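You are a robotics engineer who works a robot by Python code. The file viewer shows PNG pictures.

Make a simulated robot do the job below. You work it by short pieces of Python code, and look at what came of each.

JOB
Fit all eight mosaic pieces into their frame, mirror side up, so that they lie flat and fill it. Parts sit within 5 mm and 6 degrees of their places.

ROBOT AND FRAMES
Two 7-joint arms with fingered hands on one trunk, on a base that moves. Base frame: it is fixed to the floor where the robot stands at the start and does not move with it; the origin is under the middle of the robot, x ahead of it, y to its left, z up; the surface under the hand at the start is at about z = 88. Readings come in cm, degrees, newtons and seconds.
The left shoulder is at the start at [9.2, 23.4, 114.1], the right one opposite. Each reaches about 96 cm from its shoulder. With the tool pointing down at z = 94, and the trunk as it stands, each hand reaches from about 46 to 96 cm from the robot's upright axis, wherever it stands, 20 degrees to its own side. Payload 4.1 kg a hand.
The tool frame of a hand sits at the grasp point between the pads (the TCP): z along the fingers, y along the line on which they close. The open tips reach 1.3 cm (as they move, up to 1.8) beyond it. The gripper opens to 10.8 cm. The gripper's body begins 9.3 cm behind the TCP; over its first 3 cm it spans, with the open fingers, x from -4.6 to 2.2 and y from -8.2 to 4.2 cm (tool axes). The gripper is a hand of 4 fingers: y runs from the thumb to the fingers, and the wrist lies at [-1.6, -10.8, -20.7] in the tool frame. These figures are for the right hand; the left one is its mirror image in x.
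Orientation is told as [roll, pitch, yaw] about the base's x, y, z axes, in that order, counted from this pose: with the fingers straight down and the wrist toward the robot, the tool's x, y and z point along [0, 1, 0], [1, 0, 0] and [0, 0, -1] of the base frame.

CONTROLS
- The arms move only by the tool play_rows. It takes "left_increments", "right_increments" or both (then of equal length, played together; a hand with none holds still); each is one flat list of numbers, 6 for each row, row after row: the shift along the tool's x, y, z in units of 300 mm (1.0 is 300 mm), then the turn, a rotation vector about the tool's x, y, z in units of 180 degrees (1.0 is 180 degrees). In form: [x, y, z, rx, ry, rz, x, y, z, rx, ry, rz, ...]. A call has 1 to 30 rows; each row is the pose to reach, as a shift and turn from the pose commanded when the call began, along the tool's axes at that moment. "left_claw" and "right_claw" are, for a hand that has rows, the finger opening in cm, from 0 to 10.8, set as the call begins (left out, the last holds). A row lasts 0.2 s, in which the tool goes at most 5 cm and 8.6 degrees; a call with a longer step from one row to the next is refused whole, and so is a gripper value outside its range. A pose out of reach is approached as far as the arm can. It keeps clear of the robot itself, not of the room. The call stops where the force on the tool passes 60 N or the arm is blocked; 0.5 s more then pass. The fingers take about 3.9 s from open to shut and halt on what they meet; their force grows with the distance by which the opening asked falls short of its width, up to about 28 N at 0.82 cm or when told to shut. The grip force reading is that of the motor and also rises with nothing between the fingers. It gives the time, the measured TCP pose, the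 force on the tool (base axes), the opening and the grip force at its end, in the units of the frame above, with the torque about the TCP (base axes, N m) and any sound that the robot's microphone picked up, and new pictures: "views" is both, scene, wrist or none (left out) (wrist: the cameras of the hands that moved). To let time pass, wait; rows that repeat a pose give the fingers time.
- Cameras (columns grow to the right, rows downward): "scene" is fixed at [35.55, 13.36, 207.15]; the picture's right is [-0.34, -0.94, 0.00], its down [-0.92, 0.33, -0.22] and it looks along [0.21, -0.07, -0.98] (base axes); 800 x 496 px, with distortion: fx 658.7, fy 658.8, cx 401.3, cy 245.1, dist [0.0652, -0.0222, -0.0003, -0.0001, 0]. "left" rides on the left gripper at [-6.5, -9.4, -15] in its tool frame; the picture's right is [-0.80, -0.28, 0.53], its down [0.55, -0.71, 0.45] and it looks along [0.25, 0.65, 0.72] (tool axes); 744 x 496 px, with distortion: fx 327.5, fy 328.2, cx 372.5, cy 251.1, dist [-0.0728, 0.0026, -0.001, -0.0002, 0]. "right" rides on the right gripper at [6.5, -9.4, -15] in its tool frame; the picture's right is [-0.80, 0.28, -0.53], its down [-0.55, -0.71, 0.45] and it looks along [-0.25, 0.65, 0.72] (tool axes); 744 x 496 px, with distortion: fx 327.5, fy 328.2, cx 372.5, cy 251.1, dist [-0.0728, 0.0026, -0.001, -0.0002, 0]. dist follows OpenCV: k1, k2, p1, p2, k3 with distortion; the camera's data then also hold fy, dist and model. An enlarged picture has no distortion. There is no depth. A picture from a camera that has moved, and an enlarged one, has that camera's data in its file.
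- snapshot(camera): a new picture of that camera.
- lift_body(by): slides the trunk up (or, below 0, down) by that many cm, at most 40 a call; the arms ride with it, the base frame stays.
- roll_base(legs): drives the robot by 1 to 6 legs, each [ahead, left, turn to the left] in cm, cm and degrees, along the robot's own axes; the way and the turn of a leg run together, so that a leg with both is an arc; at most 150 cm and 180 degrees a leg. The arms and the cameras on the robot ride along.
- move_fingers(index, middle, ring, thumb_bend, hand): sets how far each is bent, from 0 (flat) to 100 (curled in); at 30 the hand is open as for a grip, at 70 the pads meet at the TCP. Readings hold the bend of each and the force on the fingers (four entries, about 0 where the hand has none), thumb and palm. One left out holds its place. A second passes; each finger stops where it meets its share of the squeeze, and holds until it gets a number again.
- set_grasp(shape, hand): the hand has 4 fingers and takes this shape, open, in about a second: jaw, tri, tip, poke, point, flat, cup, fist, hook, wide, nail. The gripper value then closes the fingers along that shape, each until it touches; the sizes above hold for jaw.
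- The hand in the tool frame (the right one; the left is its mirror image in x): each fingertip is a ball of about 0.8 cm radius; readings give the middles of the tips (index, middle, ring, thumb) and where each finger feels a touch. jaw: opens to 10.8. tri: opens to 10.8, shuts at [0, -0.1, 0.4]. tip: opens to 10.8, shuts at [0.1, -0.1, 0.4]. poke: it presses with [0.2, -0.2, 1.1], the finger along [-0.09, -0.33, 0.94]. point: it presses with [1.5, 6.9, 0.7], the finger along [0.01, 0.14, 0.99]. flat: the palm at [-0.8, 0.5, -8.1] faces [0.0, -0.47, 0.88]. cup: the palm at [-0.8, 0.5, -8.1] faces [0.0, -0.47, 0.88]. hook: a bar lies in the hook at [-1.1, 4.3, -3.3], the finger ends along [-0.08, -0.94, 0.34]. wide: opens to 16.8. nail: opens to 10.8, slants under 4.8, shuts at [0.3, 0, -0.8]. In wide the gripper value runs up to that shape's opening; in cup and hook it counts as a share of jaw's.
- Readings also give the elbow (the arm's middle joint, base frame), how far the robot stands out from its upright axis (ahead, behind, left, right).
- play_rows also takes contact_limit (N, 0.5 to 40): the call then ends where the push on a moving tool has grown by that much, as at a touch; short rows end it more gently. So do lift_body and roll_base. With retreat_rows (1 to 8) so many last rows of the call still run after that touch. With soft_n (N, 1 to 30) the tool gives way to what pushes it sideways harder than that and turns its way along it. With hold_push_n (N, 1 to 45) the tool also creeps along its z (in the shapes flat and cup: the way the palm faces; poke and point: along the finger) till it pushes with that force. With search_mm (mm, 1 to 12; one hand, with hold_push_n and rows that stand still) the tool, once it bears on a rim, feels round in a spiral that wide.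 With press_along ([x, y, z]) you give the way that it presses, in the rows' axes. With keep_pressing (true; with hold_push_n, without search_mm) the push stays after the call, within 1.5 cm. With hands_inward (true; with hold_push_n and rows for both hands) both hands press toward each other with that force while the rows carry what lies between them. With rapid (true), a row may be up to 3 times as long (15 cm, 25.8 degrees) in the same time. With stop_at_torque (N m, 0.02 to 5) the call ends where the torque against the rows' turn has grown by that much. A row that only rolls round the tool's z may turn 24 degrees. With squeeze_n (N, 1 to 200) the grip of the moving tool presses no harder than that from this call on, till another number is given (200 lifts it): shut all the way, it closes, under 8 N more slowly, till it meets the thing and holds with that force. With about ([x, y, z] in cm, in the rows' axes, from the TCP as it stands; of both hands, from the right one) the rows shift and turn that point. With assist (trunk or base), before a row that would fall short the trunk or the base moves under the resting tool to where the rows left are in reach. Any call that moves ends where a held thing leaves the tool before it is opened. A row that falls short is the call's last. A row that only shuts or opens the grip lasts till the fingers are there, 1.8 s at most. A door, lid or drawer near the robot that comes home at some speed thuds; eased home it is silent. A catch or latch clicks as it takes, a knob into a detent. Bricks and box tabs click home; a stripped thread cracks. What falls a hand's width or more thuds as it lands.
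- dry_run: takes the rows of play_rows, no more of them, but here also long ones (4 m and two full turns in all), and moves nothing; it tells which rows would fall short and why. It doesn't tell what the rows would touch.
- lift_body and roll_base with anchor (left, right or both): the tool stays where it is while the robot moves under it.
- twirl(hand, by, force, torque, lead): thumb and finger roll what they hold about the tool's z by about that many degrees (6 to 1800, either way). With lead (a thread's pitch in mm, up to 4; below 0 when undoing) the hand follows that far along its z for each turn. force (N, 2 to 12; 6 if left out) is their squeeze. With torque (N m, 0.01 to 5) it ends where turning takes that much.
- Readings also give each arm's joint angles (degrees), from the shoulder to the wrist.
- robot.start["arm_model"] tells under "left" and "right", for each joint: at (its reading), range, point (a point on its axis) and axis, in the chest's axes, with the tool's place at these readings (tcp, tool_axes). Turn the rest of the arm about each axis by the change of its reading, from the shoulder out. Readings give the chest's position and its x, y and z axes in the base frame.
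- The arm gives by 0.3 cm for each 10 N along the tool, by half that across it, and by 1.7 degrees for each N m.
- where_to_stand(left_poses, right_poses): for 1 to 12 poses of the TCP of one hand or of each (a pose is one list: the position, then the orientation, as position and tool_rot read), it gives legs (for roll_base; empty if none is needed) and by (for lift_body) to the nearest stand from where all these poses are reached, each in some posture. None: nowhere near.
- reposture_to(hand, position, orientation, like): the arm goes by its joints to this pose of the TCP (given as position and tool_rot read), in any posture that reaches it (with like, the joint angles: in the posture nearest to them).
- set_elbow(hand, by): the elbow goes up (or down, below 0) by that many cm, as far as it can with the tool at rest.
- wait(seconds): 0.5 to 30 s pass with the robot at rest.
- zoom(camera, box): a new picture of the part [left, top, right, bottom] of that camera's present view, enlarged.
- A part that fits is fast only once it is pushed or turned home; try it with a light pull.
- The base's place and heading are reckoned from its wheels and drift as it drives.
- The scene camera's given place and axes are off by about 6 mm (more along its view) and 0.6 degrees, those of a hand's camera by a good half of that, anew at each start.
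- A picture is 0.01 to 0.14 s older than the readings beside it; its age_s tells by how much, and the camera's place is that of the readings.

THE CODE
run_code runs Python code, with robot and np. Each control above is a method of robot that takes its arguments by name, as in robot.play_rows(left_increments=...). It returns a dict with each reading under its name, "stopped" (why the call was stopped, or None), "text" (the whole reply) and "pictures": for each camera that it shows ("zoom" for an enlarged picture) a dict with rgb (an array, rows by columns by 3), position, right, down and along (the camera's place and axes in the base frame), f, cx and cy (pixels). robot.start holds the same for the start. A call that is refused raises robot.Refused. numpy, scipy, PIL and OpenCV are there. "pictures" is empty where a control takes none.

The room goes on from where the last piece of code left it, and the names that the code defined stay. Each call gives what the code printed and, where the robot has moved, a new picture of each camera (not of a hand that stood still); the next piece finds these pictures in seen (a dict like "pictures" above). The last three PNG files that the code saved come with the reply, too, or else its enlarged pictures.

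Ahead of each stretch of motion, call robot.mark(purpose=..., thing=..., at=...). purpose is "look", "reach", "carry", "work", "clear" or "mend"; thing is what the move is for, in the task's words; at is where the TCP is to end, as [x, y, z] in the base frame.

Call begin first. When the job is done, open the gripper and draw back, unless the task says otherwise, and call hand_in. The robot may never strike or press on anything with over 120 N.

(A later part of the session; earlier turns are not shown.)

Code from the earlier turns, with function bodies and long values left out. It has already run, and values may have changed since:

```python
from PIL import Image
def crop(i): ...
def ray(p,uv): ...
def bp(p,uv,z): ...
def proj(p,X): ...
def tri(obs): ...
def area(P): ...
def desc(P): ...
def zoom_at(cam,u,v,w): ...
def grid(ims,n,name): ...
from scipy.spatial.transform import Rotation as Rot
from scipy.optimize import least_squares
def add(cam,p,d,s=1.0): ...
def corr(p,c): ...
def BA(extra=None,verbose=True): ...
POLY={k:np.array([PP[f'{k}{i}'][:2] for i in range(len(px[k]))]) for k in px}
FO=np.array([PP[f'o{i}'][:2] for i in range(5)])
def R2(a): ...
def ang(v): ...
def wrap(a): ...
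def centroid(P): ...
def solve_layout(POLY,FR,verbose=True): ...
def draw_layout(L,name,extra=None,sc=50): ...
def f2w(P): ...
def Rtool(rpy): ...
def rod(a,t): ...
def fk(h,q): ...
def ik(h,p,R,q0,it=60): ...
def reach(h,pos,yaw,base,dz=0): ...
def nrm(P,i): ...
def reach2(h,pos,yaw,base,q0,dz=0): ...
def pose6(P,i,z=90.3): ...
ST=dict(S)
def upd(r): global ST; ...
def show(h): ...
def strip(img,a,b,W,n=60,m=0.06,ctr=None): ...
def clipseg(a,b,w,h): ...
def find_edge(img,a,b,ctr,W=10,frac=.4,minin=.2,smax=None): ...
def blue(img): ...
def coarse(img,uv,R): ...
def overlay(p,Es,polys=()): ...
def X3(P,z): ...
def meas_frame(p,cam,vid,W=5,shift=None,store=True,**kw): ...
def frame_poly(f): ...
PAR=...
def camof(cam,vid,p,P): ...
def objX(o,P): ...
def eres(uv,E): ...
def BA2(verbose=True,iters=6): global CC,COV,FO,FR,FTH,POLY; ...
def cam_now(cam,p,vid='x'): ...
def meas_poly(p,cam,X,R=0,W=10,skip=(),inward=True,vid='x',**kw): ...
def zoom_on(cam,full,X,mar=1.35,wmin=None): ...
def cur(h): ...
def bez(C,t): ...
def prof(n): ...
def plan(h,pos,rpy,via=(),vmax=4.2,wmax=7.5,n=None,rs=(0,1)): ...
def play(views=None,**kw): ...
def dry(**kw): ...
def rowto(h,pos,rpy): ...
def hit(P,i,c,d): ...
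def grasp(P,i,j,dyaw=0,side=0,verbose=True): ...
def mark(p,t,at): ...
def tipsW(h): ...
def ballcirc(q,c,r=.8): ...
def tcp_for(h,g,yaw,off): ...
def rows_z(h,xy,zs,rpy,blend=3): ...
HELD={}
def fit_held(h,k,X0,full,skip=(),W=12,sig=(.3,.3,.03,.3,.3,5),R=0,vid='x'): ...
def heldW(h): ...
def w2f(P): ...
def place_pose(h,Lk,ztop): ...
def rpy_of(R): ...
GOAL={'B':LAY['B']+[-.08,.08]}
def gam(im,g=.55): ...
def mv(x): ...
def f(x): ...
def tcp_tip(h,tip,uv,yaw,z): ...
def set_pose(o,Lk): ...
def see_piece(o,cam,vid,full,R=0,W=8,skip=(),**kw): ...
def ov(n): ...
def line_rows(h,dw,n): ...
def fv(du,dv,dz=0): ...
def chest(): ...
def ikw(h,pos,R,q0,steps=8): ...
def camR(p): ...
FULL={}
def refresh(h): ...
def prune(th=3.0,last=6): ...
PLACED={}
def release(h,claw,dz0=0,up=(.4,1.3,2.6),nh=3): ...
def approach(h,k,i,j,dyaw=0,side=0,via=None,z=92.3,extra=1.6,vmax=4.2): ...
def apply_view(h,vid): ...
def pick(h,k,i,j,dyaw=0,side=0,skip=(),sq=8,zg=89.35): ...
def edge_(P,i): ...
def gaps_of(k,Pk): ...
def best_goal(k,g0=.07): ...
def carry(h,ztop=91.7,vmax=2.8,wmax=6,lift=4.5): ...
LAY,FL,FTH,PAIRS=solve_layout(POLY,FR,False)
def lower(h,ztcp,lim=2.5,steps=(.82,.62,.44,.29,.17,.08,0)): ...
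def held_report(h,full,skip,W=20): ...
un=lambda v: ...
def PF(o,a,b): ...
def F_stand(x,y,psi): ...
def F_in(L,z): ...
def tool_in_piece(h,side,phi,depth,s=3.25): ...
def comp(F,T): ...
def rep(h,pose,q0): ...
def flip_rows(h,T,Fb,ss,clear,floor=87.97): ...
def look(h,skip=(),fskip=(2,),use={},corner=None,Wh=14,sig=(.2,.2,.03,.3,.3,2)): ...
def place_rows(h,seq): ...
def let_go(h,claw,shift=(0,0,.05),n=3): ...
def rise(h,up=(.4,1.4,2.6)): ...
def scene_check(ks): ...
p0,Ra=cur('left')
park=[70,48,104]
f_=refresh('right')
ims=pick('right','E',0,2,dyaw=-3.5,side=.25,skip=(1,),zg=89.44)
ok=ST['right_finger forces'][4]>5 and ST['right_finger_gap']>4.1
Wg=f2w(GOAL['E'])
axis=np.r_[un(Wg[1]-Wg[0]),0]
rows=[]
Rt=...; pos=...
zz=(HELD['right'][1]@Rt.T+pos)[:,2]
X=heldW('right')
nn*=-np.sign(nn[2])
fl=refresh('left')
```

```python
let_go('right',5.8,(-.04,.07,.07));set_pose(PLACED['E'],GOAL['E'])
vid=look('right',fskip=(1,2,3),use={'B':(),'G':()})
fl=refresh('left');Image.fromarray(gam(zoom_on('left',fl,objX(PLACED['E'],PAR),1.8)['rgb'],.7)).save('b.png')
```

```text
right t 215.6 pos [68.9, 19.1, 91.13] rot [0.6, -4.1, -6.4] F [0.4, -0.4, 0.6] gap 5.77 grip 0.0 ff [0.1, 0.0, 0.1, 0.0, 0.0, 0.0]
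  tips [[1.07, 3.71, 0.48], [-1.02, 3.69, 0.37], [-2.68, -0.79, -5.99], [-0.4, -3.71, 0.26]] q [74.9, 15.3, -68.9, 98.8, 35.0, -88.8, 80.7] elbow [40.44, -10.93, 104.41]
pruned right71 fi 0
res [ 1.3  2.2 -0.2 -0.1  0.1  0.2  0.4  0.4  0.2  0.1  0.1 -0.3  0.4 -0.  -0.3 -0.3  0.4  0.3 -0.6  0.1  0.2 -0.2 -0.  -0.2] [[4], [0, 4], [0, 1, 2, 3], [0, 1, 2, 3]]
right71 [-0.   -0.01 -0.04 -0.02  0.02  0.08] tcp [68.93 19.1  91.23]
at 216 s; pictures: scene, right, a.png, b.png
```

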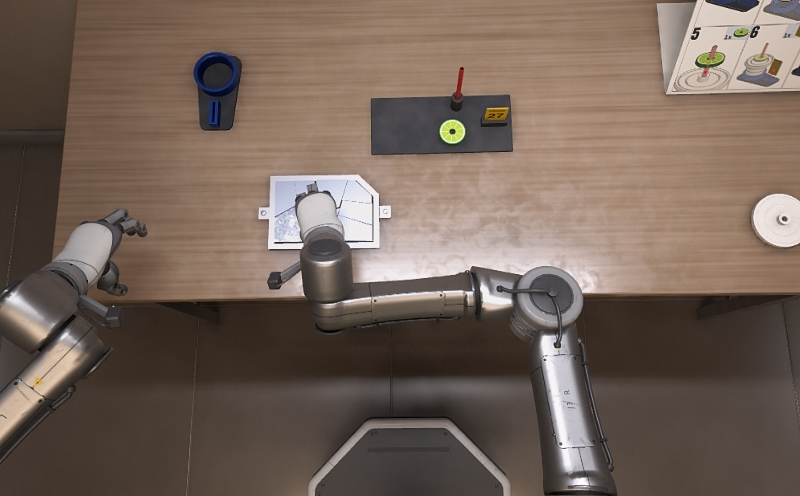

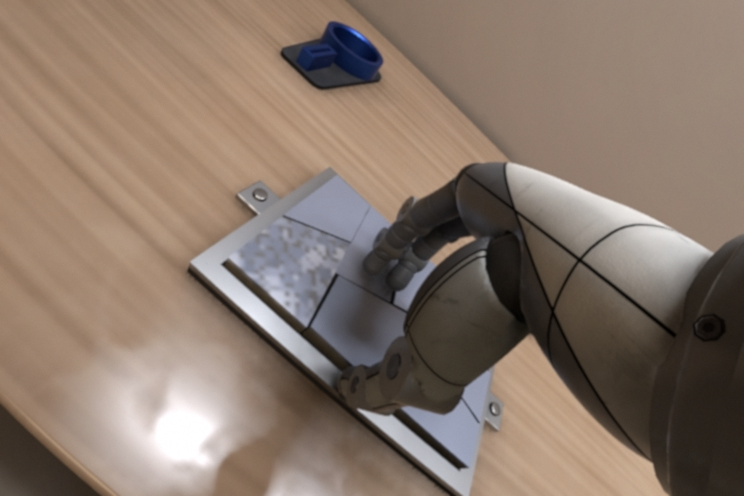

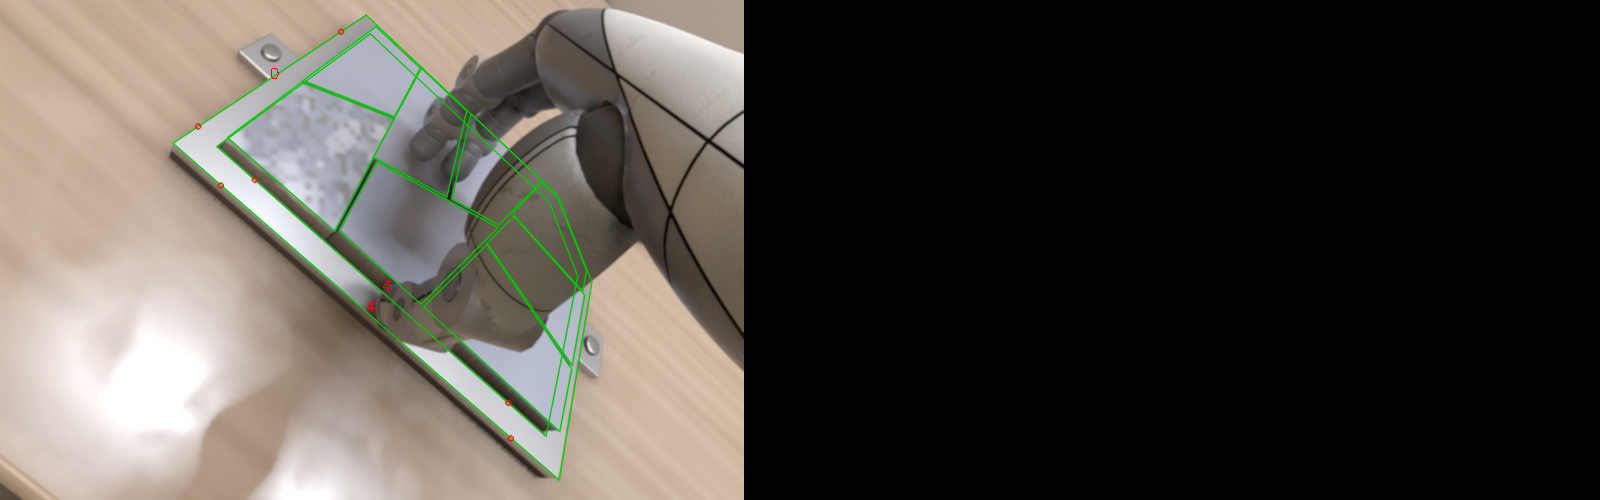

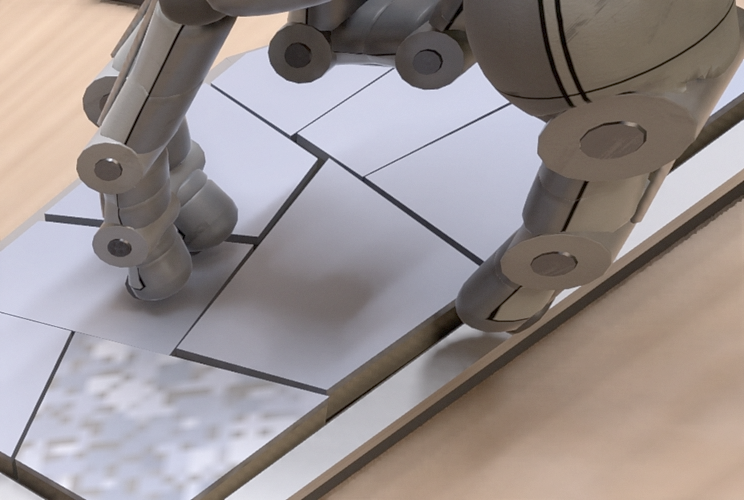

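```python
rise('right',up=(.4,1.4,2.8));p0=cur('right')[0];park=[60,-12,105];mark('clear','mosaic pieces in their frame',park)
r=play(right=plan('right',park,[0,0,0],via=[p0+[0,0,7],p0+[-3,-8,11]],vmax=4),right_claw=10.8)
ims=scene_check('ABCDEFGH')
vid=look('left',fskip=(1,2,3));fl=FULL['left'];f3=FULL['scene']
for k in 'ABCDEFGH':
    X0=objX(PLACED[k],PAR);c0=X0.mean(0);obs=[]
    for cam,f_,v_ in (('scene',f3,'scene0'),('left',fl,vid)):
        p=zoom_on(cam,f_,X0);obs.append((cam_now(cam,p,v_),meas_poly(p,cam,X0,W=5,vid=v_,minin=.4)))
    mvk=lambda x:(X0-c0)@Rot.from_rotvec(np.radians(x[3:])).as_matrix().T+c0+x[:3]
    s=least_squares(lambda x:np.r_[np.concatenate([eres(proj(q_,mvk(x)),E) for q_,E in obs]),x*.05],np.zeros(6),loss='soft_l1');X=mvk(s.x);L=w2f(X)
    print(k,'off %.1f mm, %.1f deg'%(10*np.linalg.norm(centroid(L)-centroid(LAY[k])),wrap(ang(L[1]-L[0])-ang(LAY[k][1]-LAY[k][0]))),'corner heights',X[:,2])
grid([ims[1],zoom_on('left',fl,X3(FO,89),1.05)['rgb']],2,'a.png')
```

```text
right t 216.6 pos [68.79, 19.23, 93.91] rot [0.6, -4.1, -6.4] F [0.6, 0.3, 0.4] gap 5.77 grip 0.0 ff [0.1, 0.1, 0.0, 0.0, 0.1, 0.0]
  tips [[1.07, 3.71, 0.48], [-1.02, 3.69, 0.37], [-2.68, -0.79, -5.99], [-0.4, -3.71, 0.26]] q [76.9, 15.5, -66.5, 99.4, 37.2, -90.8, 79.8] elbow [40.67, -10.87, 106.09]
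right t 219.8 pos [59.99, -12.09, 105.25] rot [-0.3, -0.1, -0.1] F [-0.1, 0.5, 0.1] gap 10.58 grip 0.0 ff [0.0, 0.1, 0.0, 0.1, 0.0, 0.0]
  tips [[0.84, 5.95, 0.47], [-1.0, 6.11, 0.4], [-2.68, -0.79, -5.99], [-0.69, -6.15, 0.25]] q [67.1, 56.1, -41.6, 118.5, 64.5, -88.2, 50.2] elbow [24.61, -33.06, 110.75]
A off nominal [-0.19 -0.03 -0.21 -0.03 -0.2  -0.01 -0.19 -0.01]
B off nominal [-0.12 -0.12 -0.13 -0.1  -0.1  -0.09 -0.08 -0.1 ]
C off nominal [-0.08 -0.08 -0.1  -0.09 -0.1  -0.08 -0.1  -0.06 -0.09 -0.05]
D off nominal [-0.02  0.08 -0.03  0.07 -0.02  0.09 -0.02  0.09]
E off nominal [ 0.09  0.12  0.12 -0.04 -0.02  0.02 -0.    0.11]
F off nominal [ 0.08 -0.06  0.07 -0.06  0.07 -0.06  0.08 -0.06]
G off nominal [-0.06 -0.13 -0.09 -0.1  -0.03 -0.08 -0.02 -0.12]
H off nominal [ 0.04  0.02  0.12 -0.01  0.07 -0.13  0.02 -0.12]
res [-0.1  0.1 -0.1  0.1 -0.1  0.2 -0.2  0.3] [[0, 4], [0, 4]]
left80 [-0.03 -0.01 -0.01  0.01 -0.01 -0.05] tcp [ 69.85  47.99 103.82]
A off 1.9 mm, 0.1 deg corner heights [89.91 89.9  89.9  89.92]
B off 1.5 mm, 0.4 deg corner heights [89.9  89.89 89.89 89.89]
C off 1.2 mm, 0.3 deg corner heights [89.91 89.9  89.9  89.9  89.91]
D off 0.9 mm, -0.0 deg corner heights [89.9 89.9 89.9 89.9]
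E off 0.7 mm, -1.2 deg corner heights [89.91 89.9  89.9  89.91]
F off 0.9 mm, 0.0 deg corner heights [89.91 89.91 89.91 89.91]
G off 1.2 mm, 0.5 deg corner heights [89.9  89.89 89.9  89.91]
H off 0.8 mm, -1.0 deg corner heights [89.91 89.91 89.9  89.9 ]
at 220 s; pictures: scene, right, a.png
```

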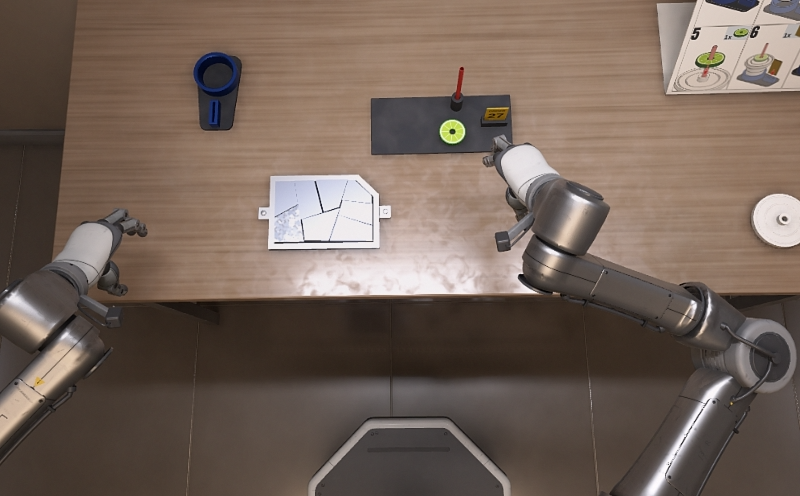

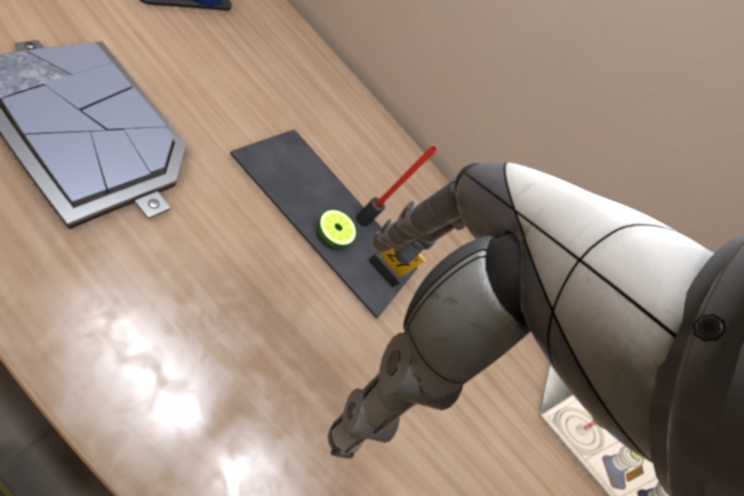

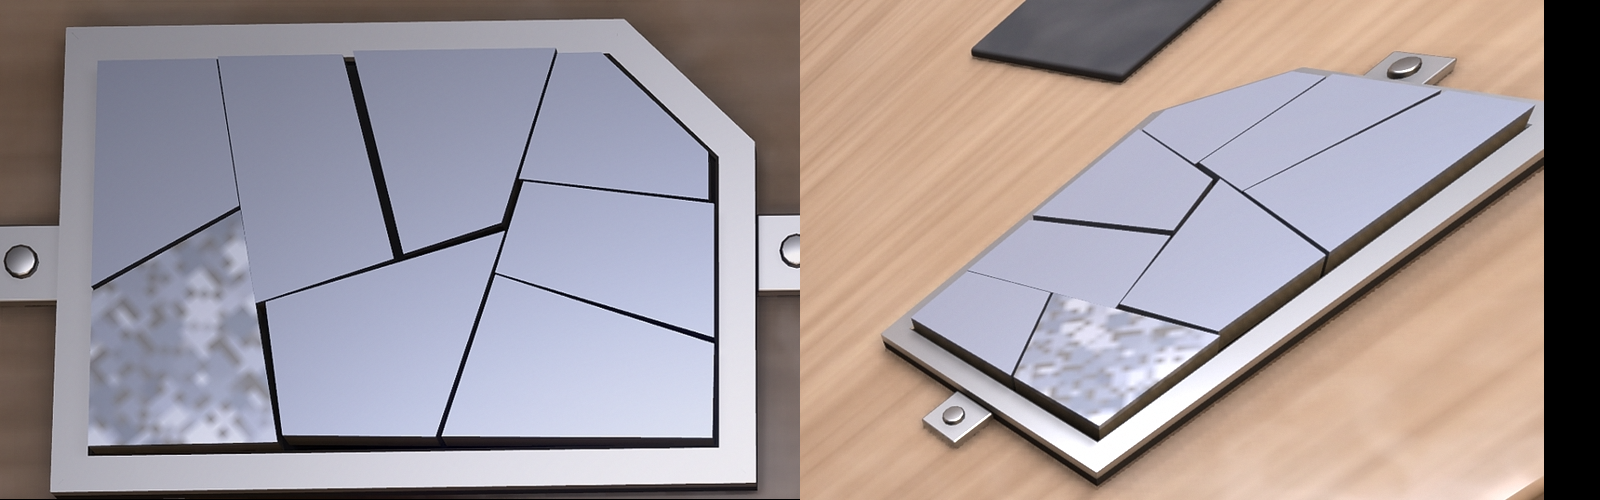

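Request:
hand_in()

```text
Handed in.
```

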